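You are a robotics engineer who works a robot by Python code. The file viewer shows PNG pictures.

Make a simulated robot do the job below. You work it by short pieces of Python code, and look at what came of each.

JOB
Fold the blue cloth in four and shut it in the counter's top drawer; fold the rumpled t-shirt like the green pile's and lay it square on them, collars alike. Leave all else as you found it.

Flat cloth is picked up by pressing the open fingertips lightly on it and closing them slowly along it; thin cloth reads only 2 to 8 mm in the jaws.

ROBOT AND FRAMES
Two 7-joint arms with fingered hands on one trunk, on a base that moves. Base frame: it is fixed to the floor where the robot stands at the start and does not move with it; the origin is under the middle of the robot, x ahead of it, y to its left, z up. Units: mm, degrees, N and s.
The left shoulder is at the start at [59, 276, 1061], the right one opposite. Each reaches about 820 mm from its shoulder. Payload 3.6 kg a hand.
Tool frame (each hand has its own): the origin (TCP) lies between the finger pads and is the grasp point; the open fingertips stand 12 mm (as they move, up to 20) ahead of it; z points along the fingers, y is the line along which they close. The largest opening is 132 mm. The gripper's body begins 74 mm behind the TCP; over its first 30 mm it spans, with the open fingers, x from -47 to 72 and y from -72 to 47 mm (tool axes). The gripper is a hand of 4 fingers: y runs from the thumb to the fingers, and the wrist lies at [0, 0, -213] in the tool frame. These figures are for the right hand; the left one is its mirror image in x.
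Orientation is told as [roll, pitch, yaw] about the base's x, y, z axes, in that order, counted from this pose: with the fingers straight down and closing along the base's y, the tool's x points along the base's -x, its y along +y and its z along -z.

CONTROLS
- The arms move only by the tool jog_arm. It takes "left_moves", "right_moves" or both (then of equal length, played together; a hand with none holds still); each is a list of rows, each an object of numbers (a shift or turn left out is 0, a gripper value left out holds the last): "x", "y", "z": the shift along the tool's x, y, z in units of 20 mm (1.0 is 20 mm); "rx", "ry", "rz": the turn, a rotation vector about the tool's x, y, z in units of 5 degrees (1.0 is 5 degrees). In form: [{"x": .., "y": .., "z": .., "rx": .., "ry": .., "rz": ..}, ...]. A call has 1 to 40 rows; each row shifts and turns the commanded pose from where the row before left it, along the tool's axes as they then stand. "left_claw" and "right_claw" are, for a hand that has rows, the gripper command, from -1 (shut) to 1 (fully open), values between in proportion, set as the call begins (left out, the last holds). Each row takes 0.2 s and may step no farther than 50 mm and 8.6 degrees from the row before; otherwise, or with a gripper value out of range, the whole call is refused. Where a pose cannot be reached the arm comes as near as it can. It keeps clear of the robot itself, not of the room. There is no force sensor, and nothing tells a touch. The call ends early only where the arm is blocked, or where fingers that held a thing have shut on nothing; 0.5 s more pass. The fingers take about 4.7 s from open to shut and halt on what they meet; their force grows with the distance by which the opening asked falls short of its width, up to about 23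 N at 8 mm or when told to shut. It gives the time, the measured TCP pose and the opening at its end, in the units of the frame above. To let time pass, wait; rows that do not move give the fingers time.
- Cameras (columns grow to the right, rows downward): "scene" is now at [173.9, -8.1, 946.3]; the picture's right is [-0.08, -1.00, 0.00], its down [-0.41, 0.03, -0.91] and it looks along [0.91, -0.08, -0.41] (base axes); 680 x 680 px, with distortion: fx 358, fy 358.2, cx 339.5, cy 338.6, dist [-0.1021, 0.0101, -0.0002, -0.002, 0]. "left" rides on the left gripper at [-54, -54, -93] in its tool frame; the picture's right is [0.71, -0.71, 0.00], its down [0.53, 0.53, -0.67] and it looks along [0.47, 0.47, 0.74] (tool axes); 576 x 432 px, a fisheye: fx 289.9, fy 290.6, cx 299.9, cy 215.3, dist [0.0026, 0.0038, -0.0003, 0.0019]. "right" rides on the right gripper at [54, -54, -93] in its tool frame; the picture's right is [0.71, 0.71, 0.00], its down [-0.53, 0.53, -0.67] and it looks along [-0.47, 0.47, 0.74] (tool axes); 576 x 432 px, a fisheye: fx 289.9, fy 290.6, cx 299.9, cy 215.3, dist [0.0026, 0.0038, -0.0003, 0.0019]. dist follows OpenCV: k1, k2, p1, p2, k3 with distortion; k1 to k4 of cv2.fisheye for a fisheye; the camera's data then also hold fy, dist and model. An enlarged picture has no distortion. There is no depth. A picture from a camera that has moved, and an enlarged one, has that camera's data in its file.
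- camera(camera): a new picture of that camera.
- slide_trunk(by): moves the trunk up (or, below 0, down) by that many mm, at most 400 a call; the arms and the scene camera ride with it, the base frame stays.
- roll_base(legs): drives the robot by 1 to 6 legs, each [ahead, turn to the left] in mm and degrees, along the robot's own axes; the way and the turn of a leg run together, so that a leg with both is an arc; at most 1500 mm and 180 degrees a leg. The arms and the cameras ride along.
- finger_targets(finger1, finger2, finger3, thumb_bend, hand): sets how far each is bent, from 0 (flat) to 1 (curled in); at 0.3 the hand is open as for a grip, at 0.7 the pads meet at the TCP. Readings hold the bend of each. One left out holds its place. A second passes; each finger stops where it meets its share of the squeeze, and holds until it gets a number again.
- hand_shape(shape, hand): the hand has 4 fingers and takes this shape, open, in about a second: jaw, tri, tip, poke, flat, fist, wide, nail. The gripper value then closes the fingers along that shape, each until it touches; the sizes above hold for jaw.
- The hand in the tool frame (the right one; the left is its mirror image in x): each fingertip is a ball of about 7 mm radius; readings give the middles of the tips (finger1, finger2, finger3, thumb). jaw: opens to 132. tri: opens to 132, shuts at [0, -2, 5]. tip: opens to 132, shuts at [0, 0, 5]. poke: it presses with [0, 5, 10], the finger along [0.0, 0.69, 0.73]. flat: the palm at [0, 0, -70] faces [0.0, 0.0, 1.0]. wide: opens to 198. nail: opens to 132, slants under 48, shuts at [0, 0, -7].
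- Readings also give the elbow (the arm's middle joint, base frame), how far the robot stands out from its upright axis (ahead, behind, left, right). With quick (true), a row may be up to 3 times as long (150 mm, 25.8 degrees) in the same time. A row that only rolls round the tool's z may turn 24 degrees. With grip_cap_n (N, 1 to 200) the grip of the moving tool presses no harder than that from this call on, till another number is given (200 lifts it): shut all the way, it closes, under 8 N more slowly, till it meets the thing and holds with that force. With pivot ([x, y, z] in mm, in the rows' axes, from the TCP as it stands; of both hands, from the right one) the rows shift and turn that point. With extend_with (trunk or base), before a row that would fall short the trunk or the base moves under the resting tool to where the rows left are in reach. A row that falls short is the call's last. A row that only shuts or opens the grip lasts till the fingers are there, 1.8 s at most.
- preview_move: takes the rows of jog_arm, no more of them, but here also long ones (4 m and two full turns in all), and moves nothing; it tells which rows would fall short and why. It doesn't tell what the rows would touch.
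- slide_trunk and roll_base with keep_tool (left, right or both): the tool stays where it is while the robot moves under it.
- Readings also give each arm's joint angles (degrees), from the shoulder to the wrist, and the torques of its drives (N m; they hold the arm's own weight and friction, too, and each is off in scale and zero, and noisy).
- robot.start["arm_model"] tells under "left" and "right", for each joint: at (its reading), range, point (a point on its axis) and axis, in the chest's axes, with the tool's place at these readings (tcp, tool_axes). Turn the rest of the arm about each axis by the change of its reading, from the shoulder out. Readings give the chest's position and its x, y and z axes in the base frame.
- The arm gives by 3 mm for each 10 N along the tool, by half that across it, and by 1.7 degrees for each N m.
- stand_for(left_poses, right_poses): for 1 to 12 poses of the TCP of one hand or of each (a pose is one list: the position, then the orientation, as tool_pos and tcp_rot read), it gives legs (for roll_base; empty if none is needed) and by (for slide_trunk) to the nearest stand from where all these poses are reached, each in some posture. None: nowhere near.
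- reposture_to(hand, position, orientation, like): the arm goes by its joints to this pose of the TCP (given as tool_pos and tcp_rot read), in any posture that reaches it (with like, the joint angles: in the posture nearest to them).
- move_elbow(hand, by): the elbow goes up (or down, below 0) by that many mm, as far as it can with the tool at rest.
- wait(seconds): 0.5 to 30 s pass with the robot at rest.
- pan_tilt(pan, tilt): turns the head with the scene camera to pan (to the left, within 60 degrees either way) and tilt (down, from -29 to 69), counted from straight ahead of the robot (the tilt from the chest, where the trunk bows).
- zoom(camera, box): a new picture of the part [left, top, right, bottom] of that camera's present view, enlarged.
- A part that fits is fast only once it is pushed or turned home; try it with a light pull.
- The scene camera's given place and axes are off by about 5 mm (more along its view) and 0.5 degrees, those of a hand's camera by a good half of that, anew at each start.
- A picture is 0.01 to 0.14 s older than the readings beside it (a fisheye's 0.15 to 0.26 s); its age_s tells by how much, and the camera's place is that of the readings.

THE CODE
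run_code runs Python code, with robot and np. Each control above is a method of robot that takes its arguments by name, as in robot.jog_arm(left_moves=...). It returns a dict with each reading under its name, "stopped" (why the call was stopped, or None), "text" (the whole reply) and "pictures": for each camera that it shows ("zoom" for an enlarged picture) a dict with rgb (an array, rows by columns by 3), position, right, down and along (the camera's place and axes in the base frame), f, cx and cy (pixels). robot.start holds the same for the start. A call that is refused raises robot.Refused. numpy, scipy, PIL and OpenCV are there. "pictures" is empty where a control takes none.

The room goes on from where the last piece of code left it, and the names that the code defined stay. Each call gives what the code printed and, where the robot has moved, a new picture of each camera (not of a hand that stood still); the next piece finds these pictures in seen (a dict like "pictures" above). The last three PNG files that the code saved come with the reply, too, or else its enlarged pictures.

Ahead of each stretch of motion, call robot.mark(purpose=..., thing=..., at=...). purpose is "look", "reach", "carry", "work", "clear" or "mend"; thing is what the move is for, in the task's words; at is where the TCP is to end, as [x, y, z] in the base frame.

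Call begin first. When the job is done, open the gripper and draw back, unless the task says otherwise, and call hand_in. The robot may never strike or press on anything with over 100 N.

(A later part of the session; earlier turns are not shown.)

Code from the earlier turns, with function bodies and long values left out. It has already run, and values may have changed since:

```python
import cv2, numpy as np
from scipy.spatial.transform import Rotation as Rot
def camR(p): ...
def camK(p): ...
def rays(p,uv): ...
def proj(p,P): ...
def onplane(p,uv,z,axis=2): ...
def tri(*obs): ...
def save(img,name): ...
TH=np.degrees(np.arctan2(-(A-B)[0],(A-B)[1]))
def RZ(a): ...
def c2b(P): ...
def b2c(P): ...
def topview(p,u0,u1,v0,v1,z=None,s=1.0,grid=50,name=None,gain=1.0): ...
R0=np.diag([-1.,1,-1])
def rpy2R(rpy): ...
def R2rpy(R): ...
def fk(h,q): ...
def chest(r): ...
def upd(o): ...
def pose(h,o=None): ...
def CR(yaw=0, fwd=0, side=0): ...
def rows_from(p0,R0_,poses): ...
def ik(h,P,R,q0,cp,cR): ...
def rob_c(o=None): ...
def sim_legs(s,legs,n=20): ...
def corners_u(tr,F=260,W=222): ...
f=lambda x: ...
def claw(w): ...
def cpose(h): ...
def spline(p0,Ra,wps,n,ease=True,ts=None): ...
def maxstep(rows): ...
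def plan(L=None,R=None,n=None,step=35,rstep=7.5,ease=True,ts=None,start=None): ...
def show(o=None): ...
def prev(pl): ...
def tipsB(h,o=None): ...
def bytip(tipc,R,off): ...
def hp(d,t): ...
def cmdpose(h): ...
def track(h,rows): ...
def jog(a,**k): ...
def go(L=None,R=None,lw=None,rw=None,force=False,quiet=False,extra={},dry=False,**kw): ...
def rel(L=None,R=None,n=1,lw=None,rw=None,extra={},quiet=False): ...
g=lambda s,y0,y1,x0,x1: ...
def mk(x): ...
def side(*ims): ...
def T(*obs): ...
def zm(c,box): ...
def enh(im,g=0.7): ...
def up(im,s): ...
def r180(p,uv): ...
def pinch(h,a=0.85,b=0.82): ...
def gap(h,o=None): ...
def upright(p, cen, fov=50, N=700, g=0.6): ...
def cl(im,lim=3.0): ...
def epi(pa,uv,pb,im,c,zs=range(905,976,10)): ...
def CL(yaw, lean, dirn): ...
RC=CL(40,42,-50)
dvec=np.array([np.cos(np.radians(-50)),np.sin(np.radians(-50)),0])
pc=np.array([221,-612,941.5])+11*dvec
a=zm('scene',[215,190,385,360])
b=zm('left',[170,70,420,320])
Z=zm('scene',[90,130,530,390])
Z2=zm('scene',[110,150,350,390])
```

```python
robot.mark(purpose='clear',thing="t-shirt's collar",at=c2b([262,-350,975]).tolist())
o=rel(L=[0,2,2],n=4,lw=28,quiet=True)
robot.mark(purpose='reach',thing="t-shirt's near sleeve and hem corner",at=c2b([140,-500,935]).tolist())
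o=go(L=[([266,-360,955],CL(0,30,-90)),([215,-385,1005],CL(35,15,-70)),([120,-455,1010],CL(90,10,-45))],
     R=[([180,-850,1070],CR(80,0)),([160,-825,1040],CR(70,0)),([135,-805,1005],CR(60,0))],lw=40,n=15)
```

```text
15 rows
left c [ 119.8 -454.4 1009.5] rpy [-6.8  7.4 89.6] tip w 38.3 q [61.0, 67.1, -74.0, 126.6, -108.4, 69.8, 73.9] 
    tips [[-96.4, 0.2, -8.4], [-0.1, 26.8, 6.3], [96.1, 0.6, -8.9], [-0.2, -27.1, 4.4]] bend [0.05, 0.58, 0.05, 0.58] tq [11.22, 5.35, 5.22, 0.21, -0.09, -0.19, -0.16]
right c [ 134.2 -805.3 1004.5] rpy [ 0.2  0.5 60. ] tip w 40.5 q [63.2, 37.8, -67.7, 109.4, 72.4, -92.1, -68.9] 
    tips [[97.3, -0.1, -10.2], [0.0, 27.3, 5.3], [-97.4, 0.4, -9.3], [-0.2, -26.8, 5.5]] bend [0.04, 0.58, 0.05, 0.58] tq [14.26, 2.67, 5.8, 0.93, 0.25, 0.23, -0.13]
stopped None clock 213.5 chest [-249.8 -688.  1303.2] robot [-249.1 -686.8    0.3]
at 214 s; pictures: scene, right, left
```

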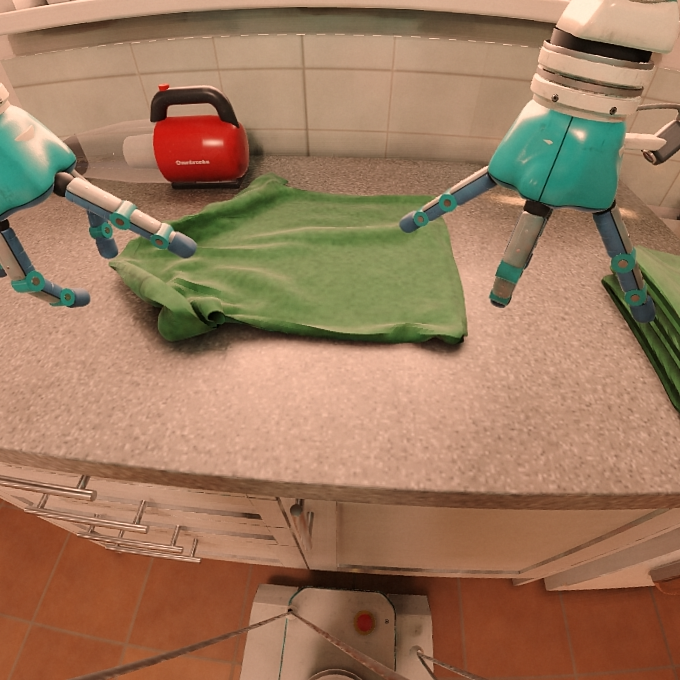

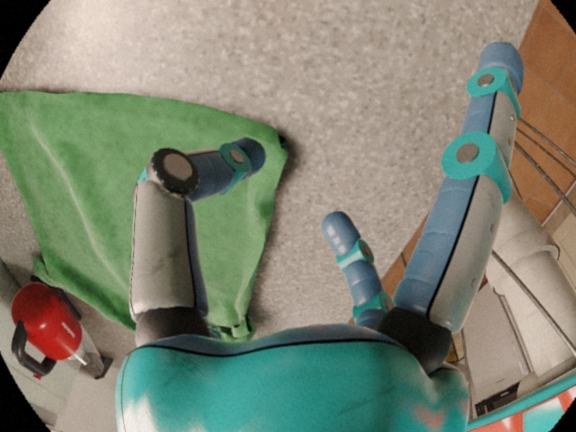

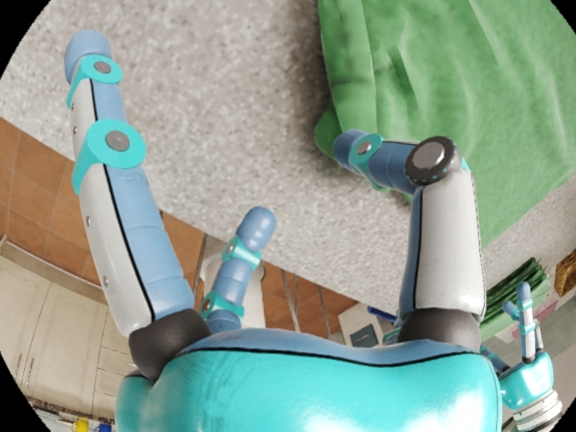

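```python
S30=seen['scene']; L30=seen['left']; R30=seen['right']
A=zm('scene',[135,245,249,359]); C=zm('left',[290,0,470,200]); D=zm('scene',[390,280,504,380]); E=zm('right',[200,90,320,230]); F=zm('right',[190,270,290,350])
save(side(enh(A['rgb'],0.5),enh(C['rgb'],0.8)),'a.png'); save(side(enh(D['rgb'],0.55),enh(E['rgb'],0.8),enh(np.rot90(F['rgb'],2),0.7)),'b.png')
```

```text
at 214 s; pictures: a.png, b.png
```

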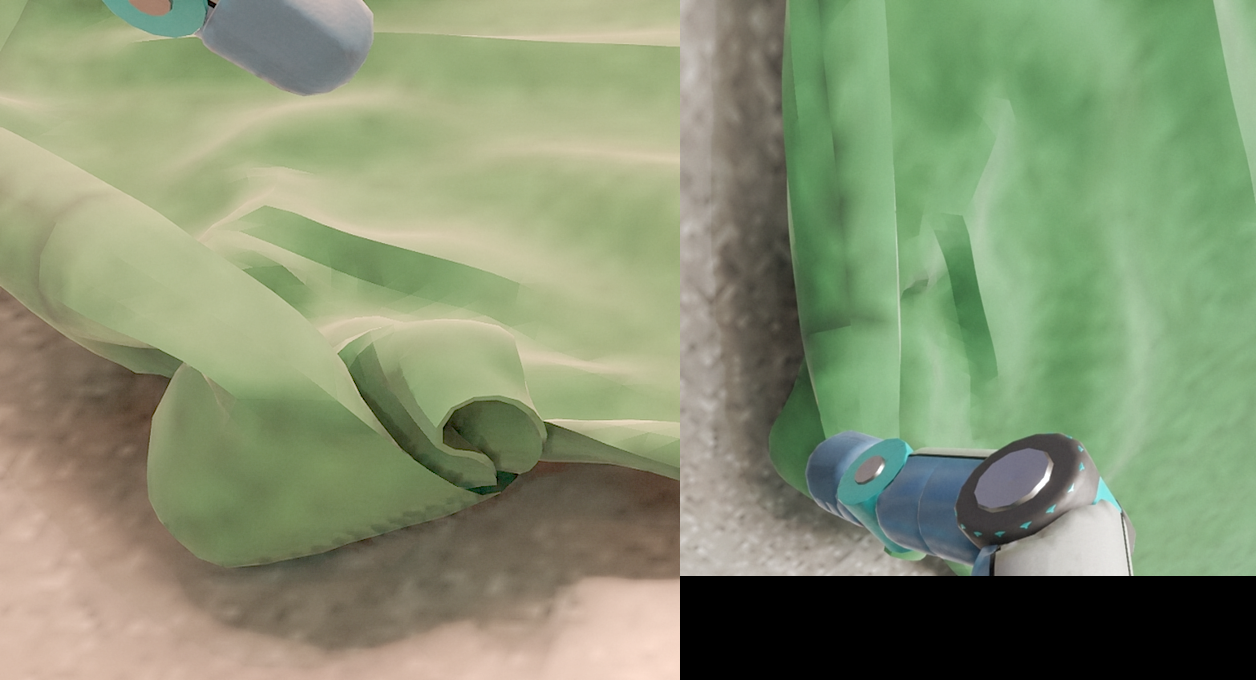

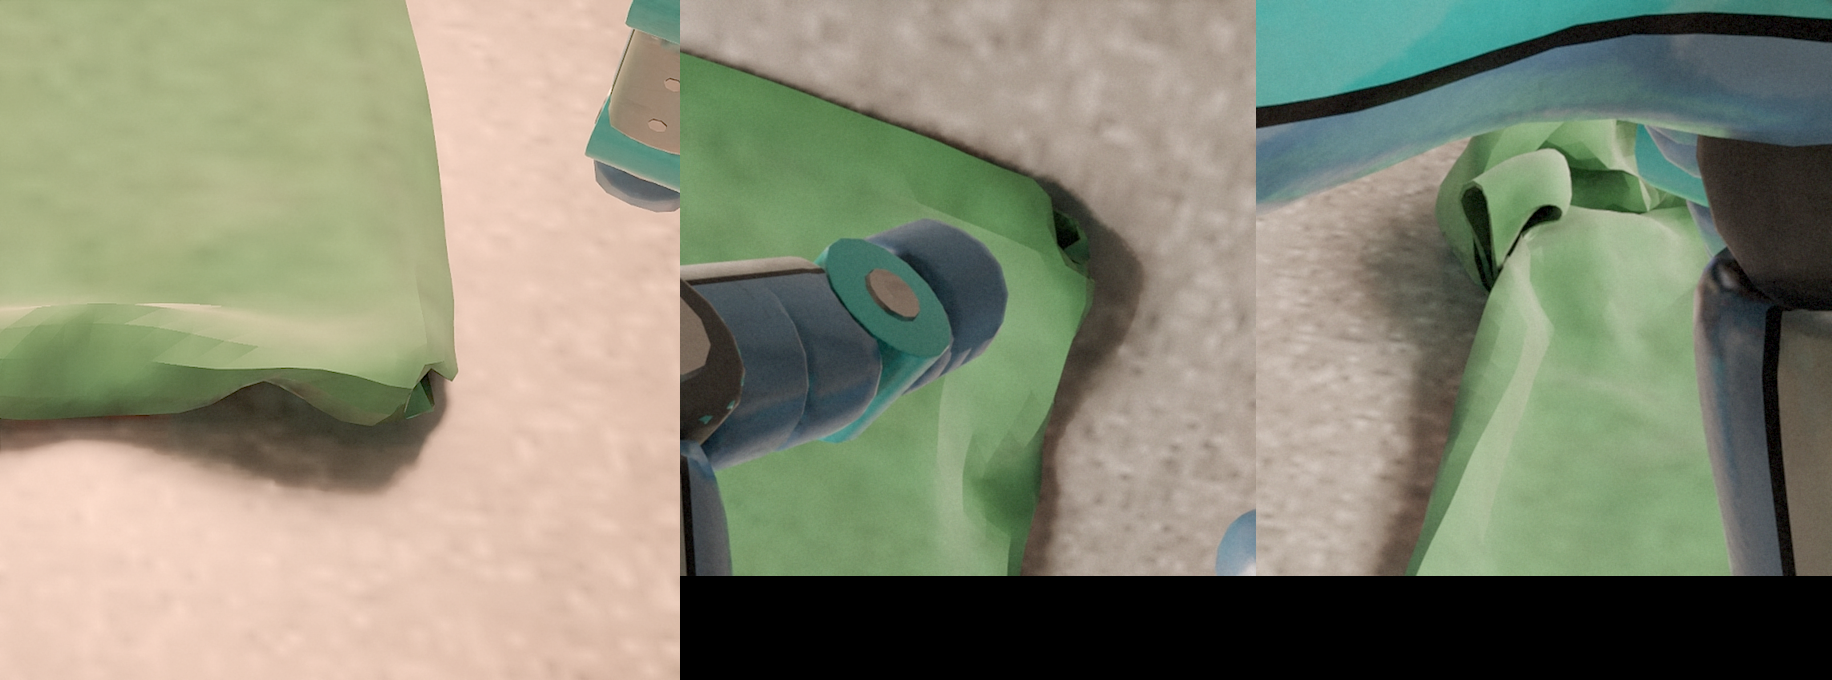

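```python
print('loop top rim',T((A,(490,397)),(F,r180(F,(1490-1256,200)))))
print('loop top rim b',T((A,(490,397)),(F,r180(F,(1540-1256,205)))))
imF=F['rgb'].copy()
for uv,c in {(490,397):(255,0,0),(545,440):(0,0,255),(495,490):(255,255,0),(480,322):(255,0,255),(340,352):(0,255,255),(445,440):(255,255,255)}.items(): print(uv,epi(A,uv,F,imF,c,zs=range(915,956,10)))
imE=E['rgb'].copy()
for uv,c in {(457,379):(255,0,0),(375,424):(0,0,255),(430,412):(255,255,0),(270,382):(255,0,255)}.items(): print(uv,epi(D,uv,E,imE,c,zs=range(905,936,5)))
save(side(up(enh(np.rot90(imF,2),0.7),1.4),up(enh(imE,0.8),1.4)),'a.png')
```

```text
loop top rim (array([ 133., -552.,  947.]), [2.6, 2.6])
loop top rim b (array([ 142., -546.,  942.]), [0.4, 0.4])
(490, 397) [([169.0, -531.0, 915.0], [194.0, 278.0]), ([159.0, -537.0, 925.0], [230.0, 310.0]), ([149.0, -543.0, 935.0], [268.0, 344.0]), ([139.0, -549.0, 945.0], [308.0, 379.0]), ([129.0, -554.0, 955.0], [350.0, 417.0])]
(545, 440) [([159.0, -545.0, 915.0], [242.0, 255.0]), ([149.0, -550.0, 925.0], [278.0, 288.0]), ([139.0, -555.0, 935.0], [316.0, 323.0]), ([129.0, -561.0, 945.0], [356.0, 360.0]), ([120.0, -566.0, 955.0], [398.0, 399.0])]
(495, 490) [([145.0, -539.0, 915.0], [295.0, 273.0]), ([136.0, -545.0, 925.0], [329.0, 305.0]), ([127.0, -550.0, 935.0], [366.0, 339.0]), ([118.0, -556.0, 945.0], [405.0, 375.0]), ([109.0, -561.0, 955.0], [445.0, 413.0])]
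(480, 322) [([190.0, -523.0, 915.0], [107.0, 284.0]), ([179.0, -529.0, 925.0], [143.0, 316.0]), ([168.0, -535.0, 935.0], [182.0, 350.0]), ([157.0, -541.0, 945.0], [223.0, 385.0]), ([146.0, -547.0, 955.0], [267.0, 423.0])]
(340, 352) [([179.0, -499.0, 915.0], [145.0, 335.0]), ([169.0, -506.0, 925.0], [180.0, 365.0]), ([158.0, -513.0, 935.0], [216.0, 396.0]), ([148.0, -520.0, 945.0], [255.0, 430.0]), ([137.0, -527.0, 955.0], [296.0, 465.0])]
(445, 440) [([157.0, -526.0, 915.0], [241.0, 293.0]), ([148.0, -532.0, 925.0], [276.0, 325.0]), ([138.0, -538.0, 935.0], [312.0, 358.0]), ([128.0, -544.0, 945.0], [351.0, 393.0]), ([119.0, -550.0, 955.0], [392.0, 430.0])]
(457, 379) [([161.0, -797.0, 905.0], [295.0, 125.0]), ([156.0, -795.0, 910.0], [316.0, 154.0]), ([151.0, -793.0, 915.0], [337.0, 184.0]), ([147.0, -791.0, 920.0], [359.0, 214.0]), ([142.0, -789.0, 925.0], [382.0, 244.0]), ([137.0, -786.0, 930.0], [404.0, 275.0]), ([132.0, -784.0, 935.0], [427.0, 306.0])]
(375, 424) [([149.0, -781.0, 905.0], [342.0, 221.0]), ([144.0, -779.0, 910.0], [361.0, 247.0]), ([140.0, -777.0, 915.0], [381.0, 274.0]), ([135.0, -775.0, 920.0], [401.0, 301.0]), ([131.0, -774.0, 925.0], [422.0, 329.0]), ([126.0, -772.0, 930.0], [443.0, 357.0]), ([122.0, -770.0, 935.0], [464.0, 386.0])]
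(430, 412) [([153.0, -791.0, 905.0], [333.0, 168.0]), ([148.0, -789.0, 910.0], [354.0, 196.0]), ([143.0, -787.0, 915.0], [374.0, 224.0]), ([139.0, -785.0, 920.0], [395.0, 253.0]), ([134.0, -783.0, 925.0], [417.0, 282.0]), ([130.0, -781.0, 930.0], [438.0, 311.0]), ([125.0, -779.0, 935.0], [460.0, 341.0])]
(270, 382) [([158.0, -764.0, 905.0], [283.0, 287.0]), ([153.0, -762.0, 910.0], [302.0, 312.0]), ([148.0, -761.0, 915.0], [322.0, 337.0]), ([144.0, -759.0, 920.0], [342.0, 362.0]), ([139.0, -758.0, 925.0], [362.0, 388.0]), ([134.0, -756.0, 930.0], [383.0, 414.0]), ([130.0, -755.0, 935.0], [404.0, 441.0])]
at 214 s; pictures: a.png
```

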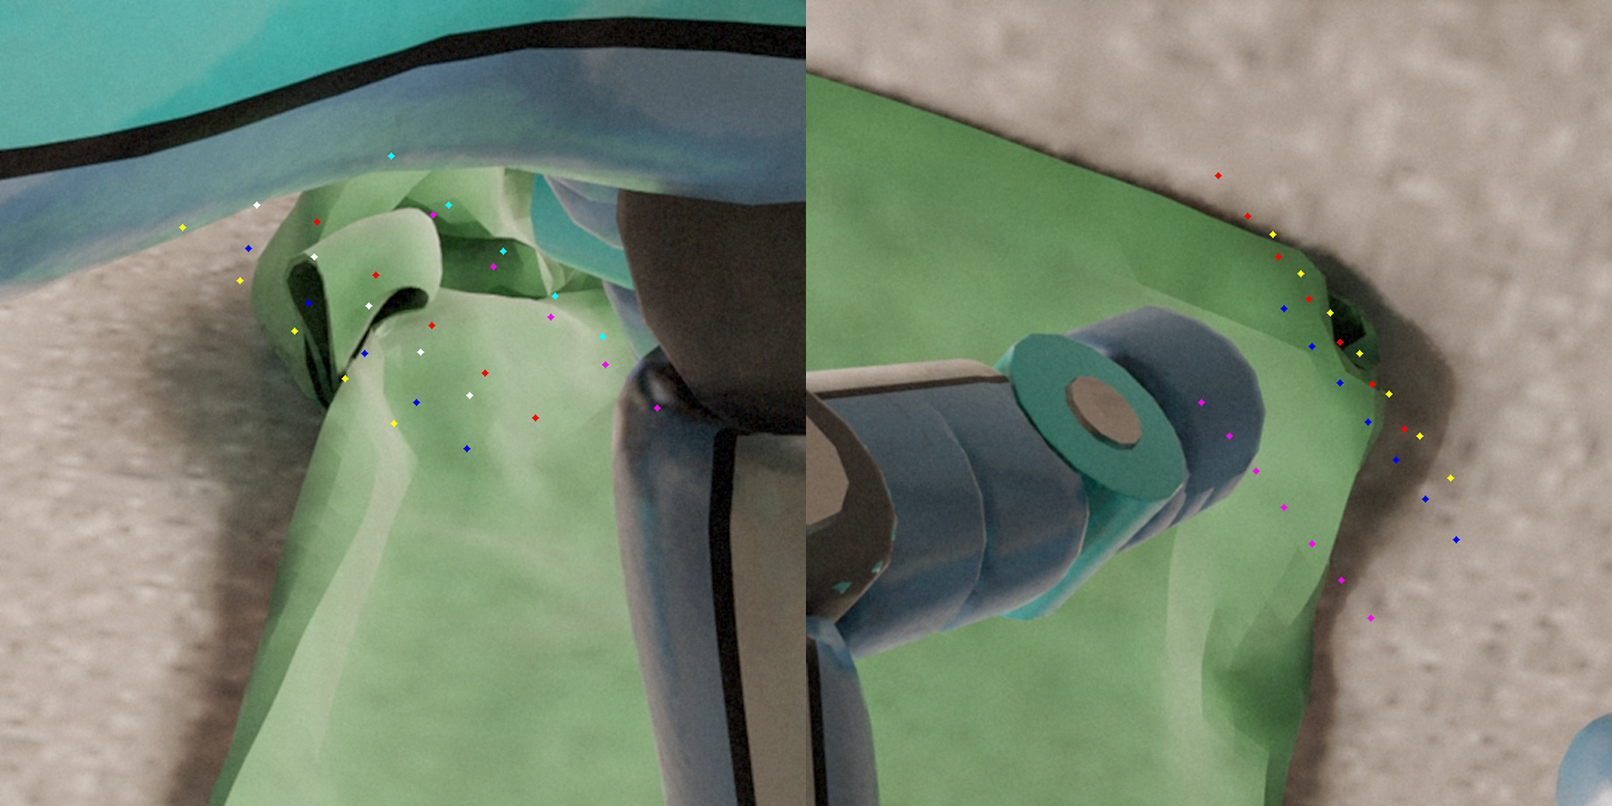

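```python
robot.mark(purpose='reach',thing="t-shirt's near cuff and hem corner",at=c2b([146,-544,944]).tolist())
RLs=CR(124); RRh=CR(88,5)
o=go(L=[([140,-530,990],CR(115,2)),([146,-544,962],RLs),([146,-544,945],RLs)],R=[([148,-778,965],CR(82,4)),([153,-772,936],RRh),([153,-772,921],RRh)],lw=38,rw=32,n=11)
a=zm('left',[190,90,400,300]); b=zm('right',[190,90,400,300]); c=zm('scene',[135,245,265,375])
save(side(enh(a['rgb'],0.85),enh(b['rgb'],0.8),enh(c['rgb'],0.6)),'a.png')
```

```text
11 rows
left c [ 145.5 -544.2  944.2] rpy [  0.3   0.1 124.1] tip w 36.9 q [62.8, 40.6, -77.6, 104.3, -109.9, 79.7, 110.4] 
    tips [[-96.4, 0.2, -8.4], [0.1, 26.1, 6.2], [96.1, 0.6, -8.9], [-0.1, -26.0, 5.2]] bend [0.05, 0.58, 0.05, 0.59] tq [13.33, 4.36, 5.07, 0.76, 0.01, -0.04, -0.11]
right c [ 151.3 -772.6  921.6] rpy [-4.5 -0.2 88.2] tip w 32.0 q [62.2, 30.1, -78.9, 98.6, 61.7, -80.0, -96.0] 
    tips [[95.6, -0.3, -9.8], [0.1, 21.6, 4.0], [-93.8, 0.8, -7.3], [-0.2, -22.9, 4.9]] bend [0.05, 0.61, 0.07, 0.61] tq [12.72, 2.68, 4.91, 0.6, -0.07, 0.37, -0.14]
stopped None clock 216.2 chest [-250.1 -688.1 1303.5] robot [-249.1 -686.8    0.3]
at 216 s; pictures: scene, right, left, a.png
```

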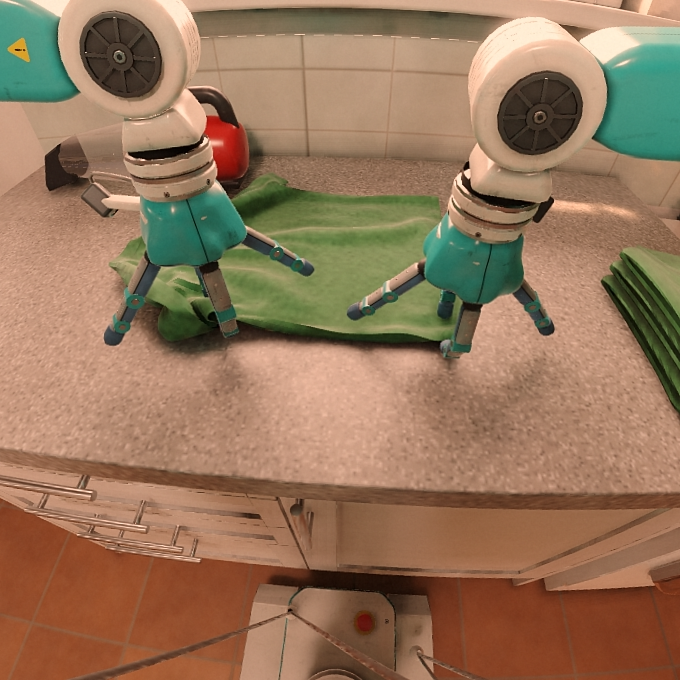

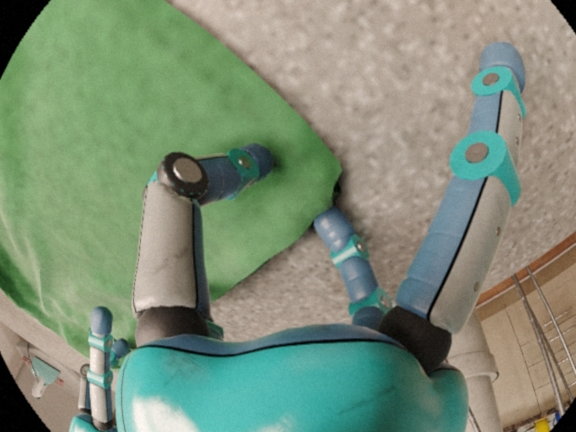

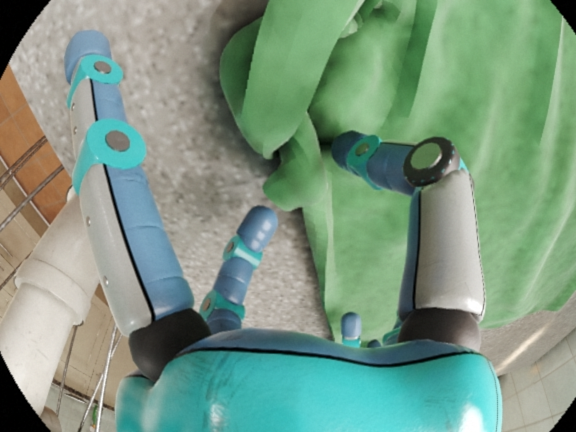

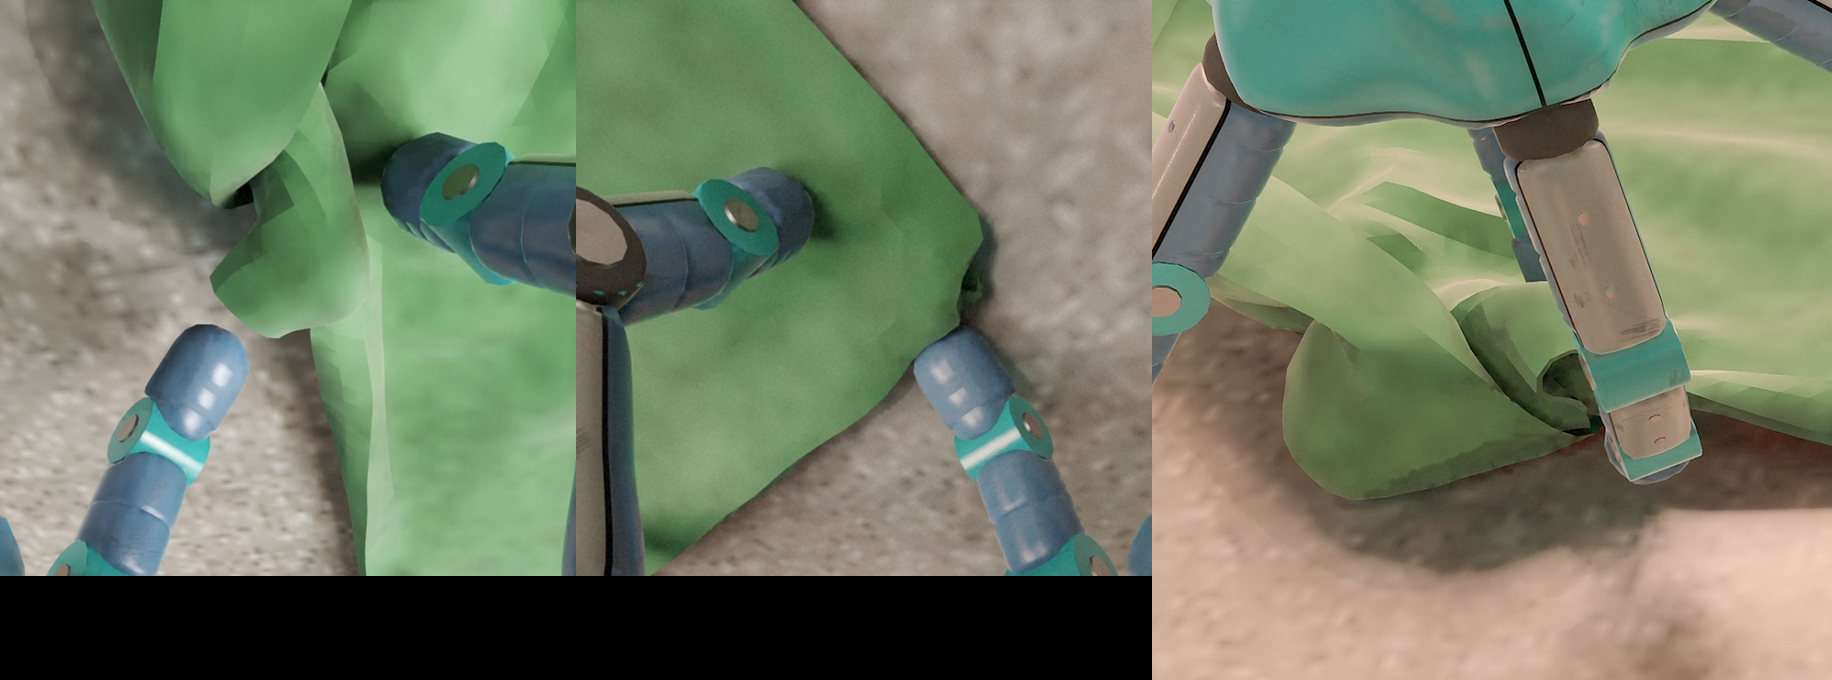

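```python
o=rel(L=[0,2,-3],R=[4,0,0],n=6,lw=8,rw=8,quiet=True); print(gap('left'),gap('right'))
o=pinch('left'); o=pinch('right'); print(gap('left'),gap('right'))
a=zm('left',[190,90,400,300]); b=zm('right',[190,90,400,300])
save(side(enh(a['rgb'],0.85),enh(b['rgb'],0.8)),'a.png')
```

```text
(10.2, [0.3, -1.5, 2.4]) (15.5, [0.2, 1.8, 3.6])
(8.3, [-0.1, 2.3, 2.2]) (14.0, [0.4, 3.6, 2.8])
at 221 s; pictures: scene, right, left, a.png
```

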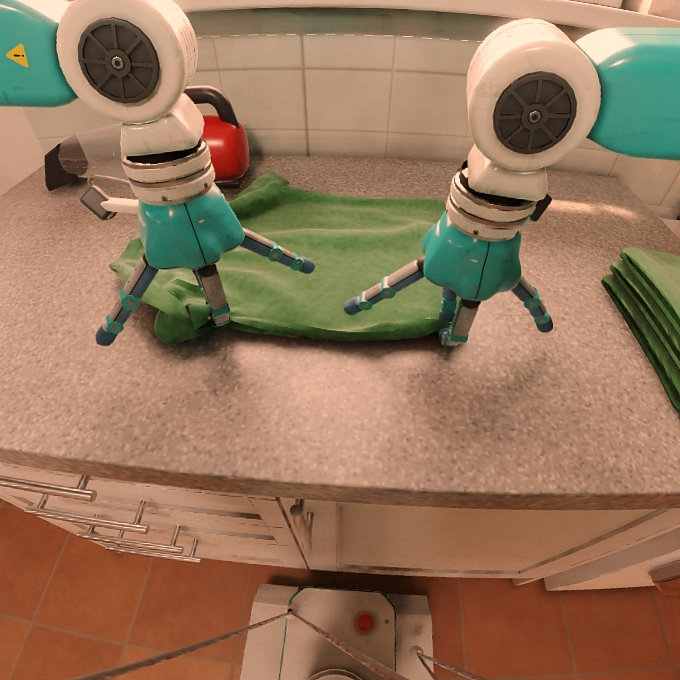

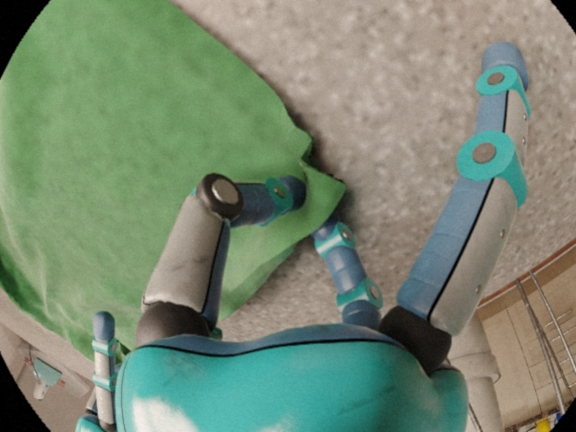

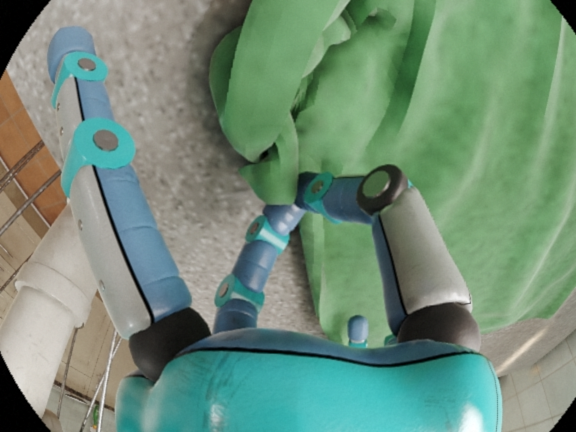

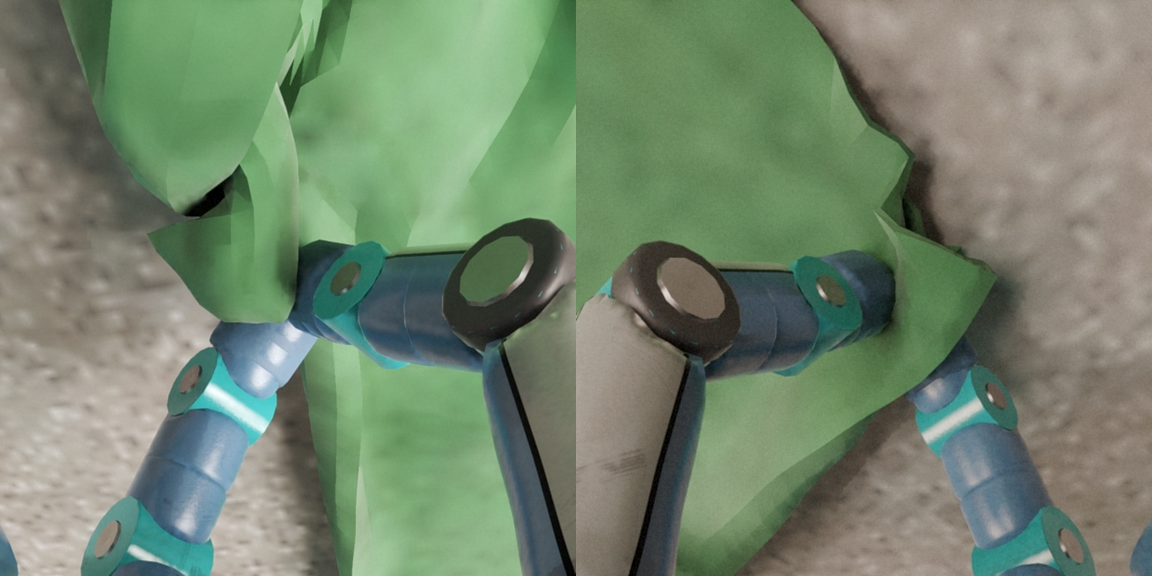

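```python
C=a; A=zm('scene',[135,245,249,359]); im=enh(A['rgb'],0.5).copy()
for uv,c in {(150,235):(255,0,0),(210,316):(0,0,255),(295,318):(255,255,0),(277,86):(255,0,255),(185,214):(0,255,255)}.items(): print(uv,epi(C,uv,A,im,c,zs=range(915,966,10)))
save(im,'a.png'); print(b2c(tipsB('left')))
```

```text
(150, 235) [([116.0, -537.0, 915.0], [430.0, 615.0]), ([120.0, -531.0, 925.0], [385.0, 557.0]), ([124.0, -525.0, 935.0], [340.0, 498.0]), ([127.0, -519.0, 945.0], [293.0, 437.0]), ([131.0, -513.0, 955.0], [245.0, 375.0]), ([135.0, -507.0, 965.0], [196.0, 311.0])]
(210, 316) [([122.0, -559.0, 915.0], [567.0, 596.0]), ([125.0, -551.0, 925.0], [513.0, 540.0]), ([128.0, -544.0, 935.0], [458.0, 483.0]), ([132.0, -536.0, 945.0], [401.0, 424.0]), ([135.0, -528.0, 955.0], [343.0, 363.0]), ([138.0, -520.0, 965.0], [283.0, 300.0])]
(295, 318) [([140.0, -563.0, 915.0], [617.0, 521.0]), ([142.0, -555.0, 925.0], [562.0, 472.0]), ([143.0, -547.0, 935.0], [504.0, 422.0]), ([145.0, -539.0, 945.0], [445.0, 369.0]), ([147.0, -531.0, 955.0], [384.0, 315.0]), ([149.0, -523.0, 965.0], [320.0, 259.0])]
(277, 86) [([147.0, -513.0, 915.0], [354.0, 478.0]), ([148.0, -509.0, 925.0], [317.0, 433.0]), ([149.0, -505.0, 935.0], [279.0, 386.0]), ([150.0, -501.0, 945.0], [240.0, 338.0]), ([151.0, -497.0, 955.0], [199.0, 288.0]), ([153.0, -493.0, 965.0], [157.0, 235.0])]
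(185, 214) [([124.0, -534.0, 915.0], [426.0, 578.0]), ([127.0, -528.0, 925.0], [383.0, 524.0]), ([130.0, -523.0, 935.0], [339.0, 468.0]), ([133.0, -517.0, 945.0], [293.0, 411.0]), ([136.0, -511.0, 955.0], [245.0, 352.0]), ([140.0, -506.0, 965.0], [196.0, 291.0])]
[[  89.8 -457.4  954.9]
 [ 140.7 -545.2  937.5]
 [ 202.4 -625.2  954.8]
 [ 147.1 -540.8  940.3]]
at 221 s; pictures: a.png
```

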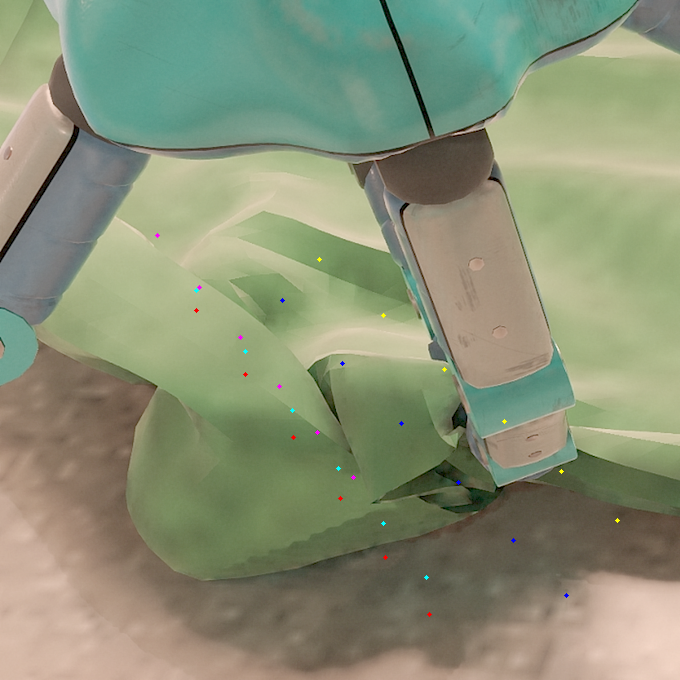

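```python
robot.mark(purpose='mend',thing="t-shirt's near cuff, missed",at=c2b([135,-518,937]).tolist())
RLs=CR(104)
o=go(L=[([146,-544,962],CR(120)),([138,-524,968],CR(108)),([135,-518,955],RLs),([135,-518,937],RLs)],lw=40,n=9,quiet=True)
a=zm('left',[190,90,400,300])
o=rel(L=[0,0,0],n=7,lw=8,quiet=True); print(gap('left'))
o=pinch('left'); print(gap('left'))
b=zm('left',[190,90,400,300]); c=zm('scene',[135,245,249,359])
save(side(enh(a['rgb'],0.85),enh(b['rgb'],0.85),enh(c['rgb'],0.55)),'a.png')
```

```text
(15.0, [0.3, -0.7, 2.0])
(14.8, [0.4, 3.7, 2.4])
at 227 s; pictures: scene, left, a.png
```

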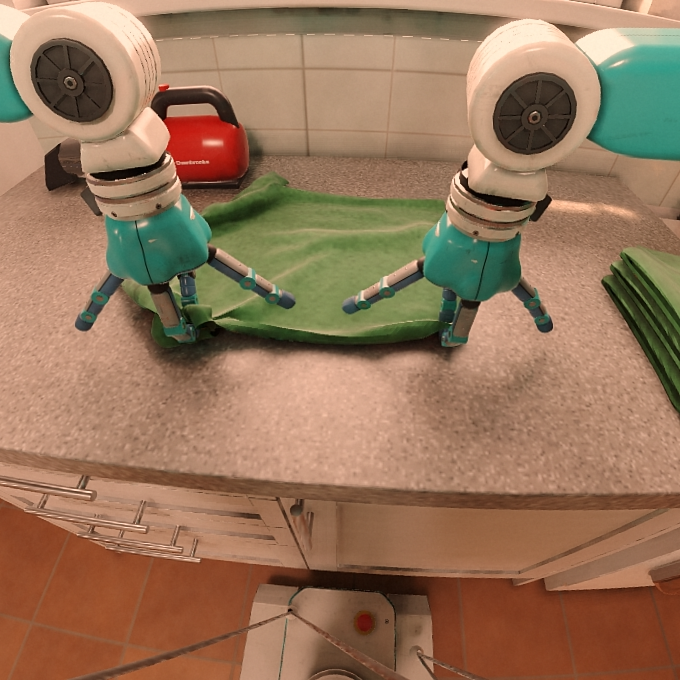

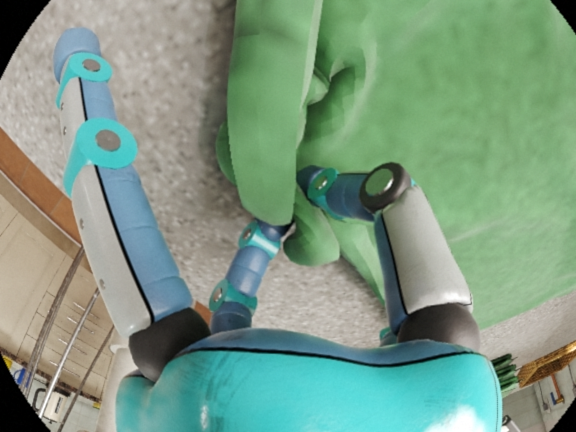

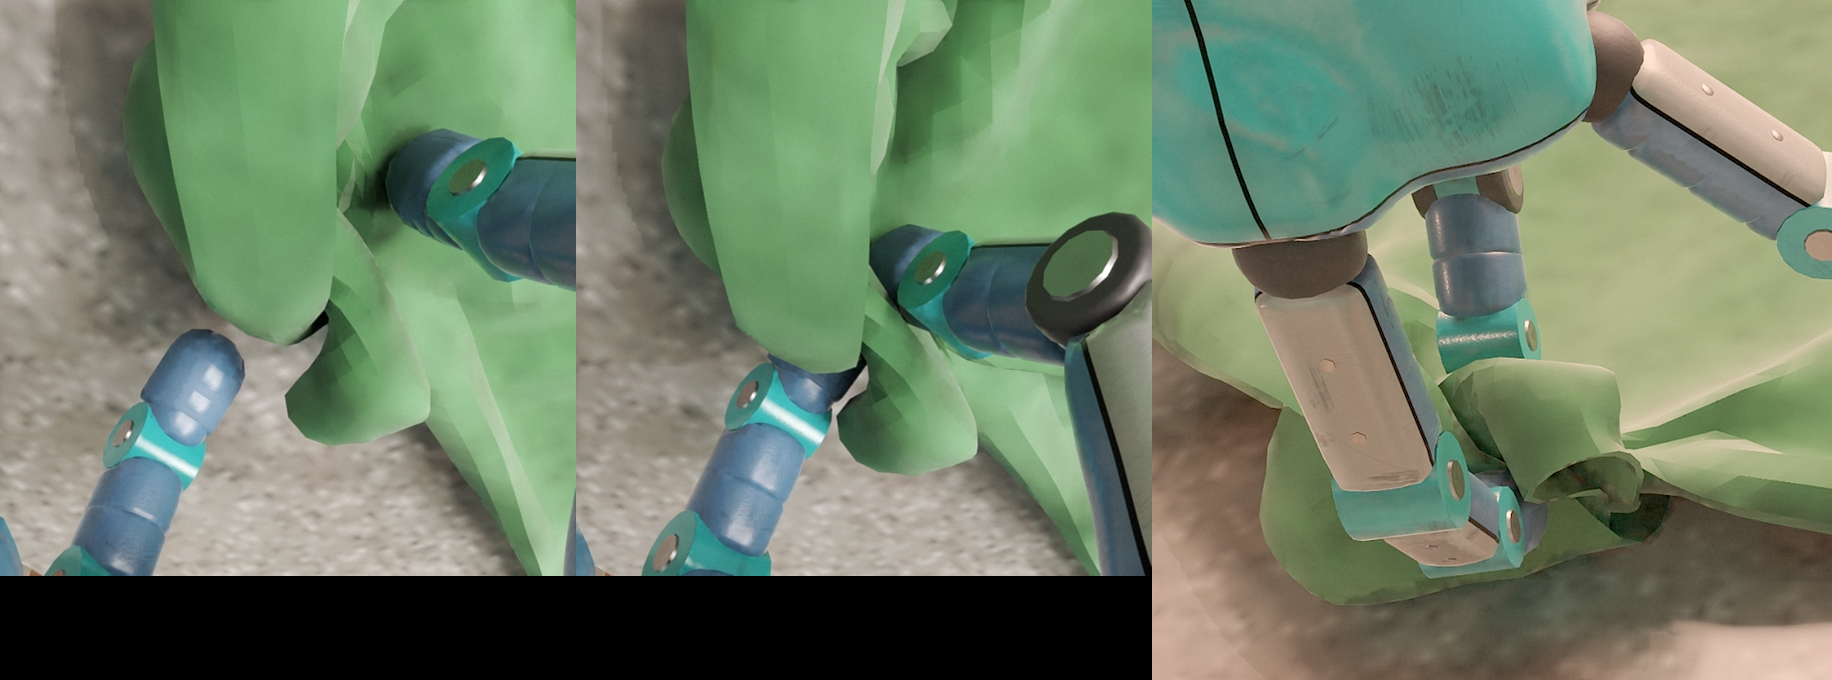

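```python
robot.mark(purpose='work',thing="t-shirt's near sleeve, pull it out",at=c2b([60,-470,985]).tolist())
o=go(L=[([122,-510,975],CR(102)),([90,-490,995],CR(97)),([62,-475,990],CR(92))],R=[([152,-773,940],CR(88,4)),([146,-774,955],CR(88,2)),([138,-775,965],CR(88,0))],n=10); print(gap('left'),gap('right'))
Z=zm('scene',[50,150,350,450]); b=zm('left',[150,20,450,320]); save(side(enh(Z['rgb'],0.6),enh(b['rgb'],0.85)),'a.png')
```

```text
10 rows
left c [  62.3 -477.6  990.2] rpy [ 0.   0.7 92. ] fingers w 84.1 q [63.0, 59.2, -79.2, 130.8, -109.0, 79.1, 87.4] 
    tips [[-98.3, 0.6, -11.5], [0.2, 11.8, 1.6], [100.8, 0.2, -13.8], [0.0, -3.6, 1.9]] bend [0.0, 0.69, 0.0, 0.68] tq [9.05, 7.65, 2.3, 0.72, 0.31, 1.6, -0.13]
right c [ 137.  -772.9  964.6] rpy [ 0.1 -0.1 88.3] fingers w 82.3 q [65.2, 32.1, -75.2, 102.7, 70.1, -85.1, -95.7] 
    tips [[96.6, 0.6, -10.3], [0.4, 12.9, 4.3], [-98.5, 0.1, -12.1], [0.2, 1.5, -0.2]] bend [0.05, 0.67, 0.0, 0.72] tq [14.94, 6.17, 4.65, -0.65, -0.36, -1.42, -0.18]
stopped None clock 229.2 chest [-249.7 -688.2 1302.8] robot [-249.  -686.8    0.3]
(15.4, [0.1, 4.1, 1.8]) (12.3, [0.3, 7.2, 2.0])
at 229 s; pictures: scene, right, left, a.png
```

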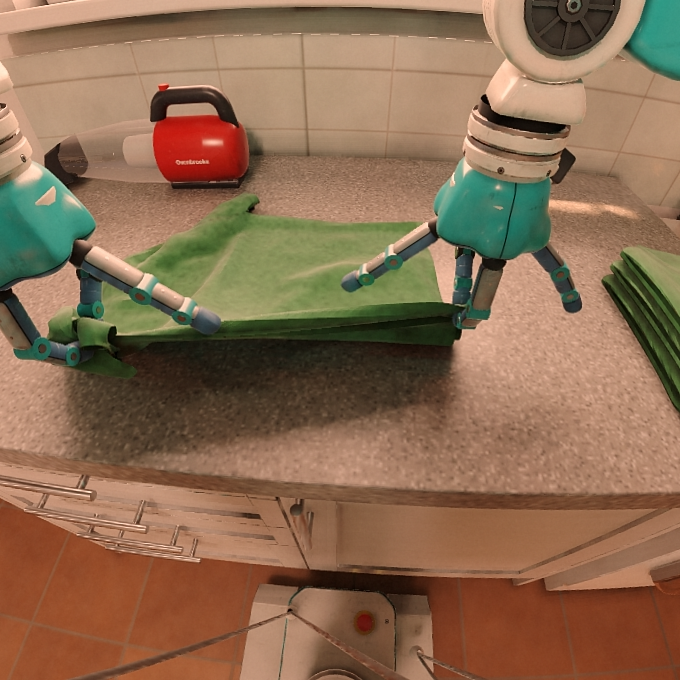

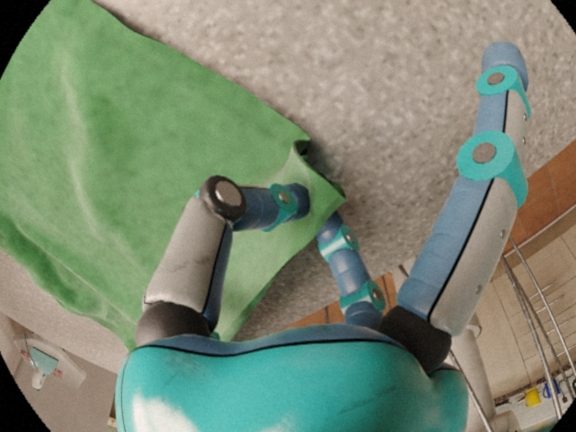

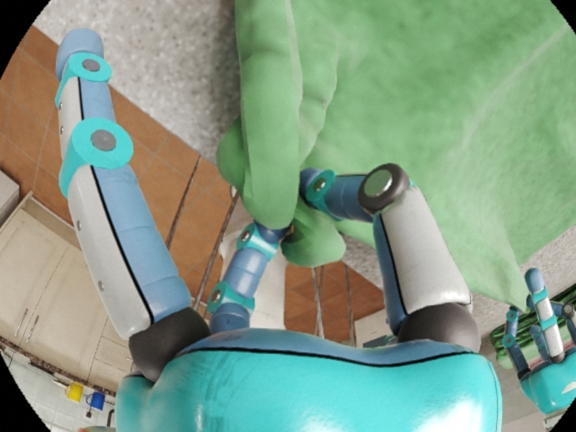

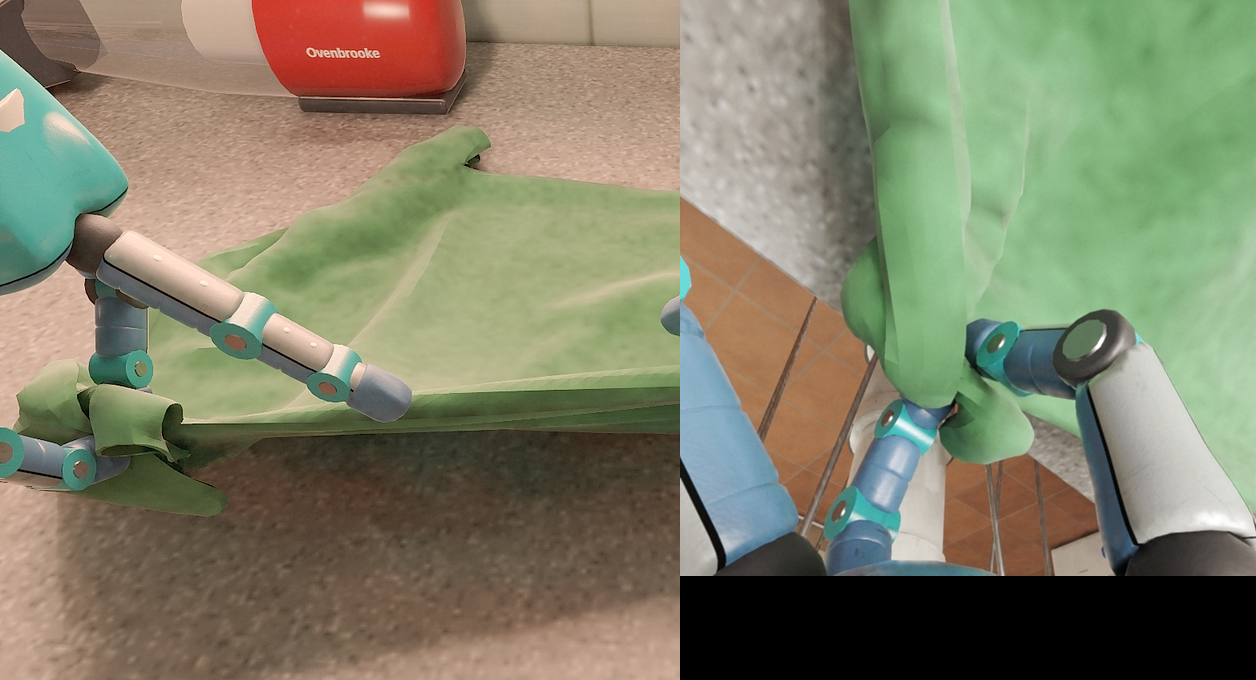

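```python
robot.mark(purpose='work',thing='t-shirt, draw it toward me',at=c2b([58,-758,975]).tolist())
o=go(L=[([62,-495,992],CR(92))],R=[([58,-758,978],CR(88,0))],n=7); print(gap('left'),gap('right'))
Z=zm('scene',[50,270,210,430]); b=zm('right',[150,150,400,400]); save(side(enh(Z['rgb'],0.5),enh(np.rot90(b['rgb'],2),0.7)),'a.png')
Z=zm('scene',[60,130,540,450]); save(topview(Z,0,500,-880,-330,z=918,s=2.0,grid=50,gain=1.5),'b.png')
```

```text
7 rows
left c [  61.9 -495.   991.2] rpy [ 0.1  0.3 92.1] fingers w 84.1 q [63.9, 55.5, -79.0, 129.9, -108.8, 81.0, 90.0] 
    tips [[-98.3, 0.6, -11.5], [0.2, 11.8, 1.6], [100.8, 0.2, -13.8], [0.0, -3.6, 1.9]] bend [0.0, 0.69, 0.0, 0.68] tq [11.01, 3.78, 4.35, 0.73, -0.03, -0.11, -0.15]
right c [  57.4 -758.6  976.4] rpy [ 0.   0.3 88.2] fingers w 82.3 q [64.1, 30.4, -77.0, 117.4, 67.3, -90.2, -80.1] 
    tips [[96.6, 0.6, -10.3], [0.4, 12.9, 4.3], [-98.5, 0.1, -12.1], [0.2, 1.5, -0.2]] bend [0.05, 0.67, 0.0, 0.72] tq [14.03, 1.47, 6.19, 1.15, 0.37, 0.24, -0.08]
stopped None clock 231.1 chest [-249.7 -688.1 1302.8] robot [-249.1 -686.8    0.3]
(15.4, [0.1, 4.1, 1.8]) (12.3, [0.3, 7.2, 2.0])
at 231 s; pictures: scene, right, left, a.png, b.png
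```

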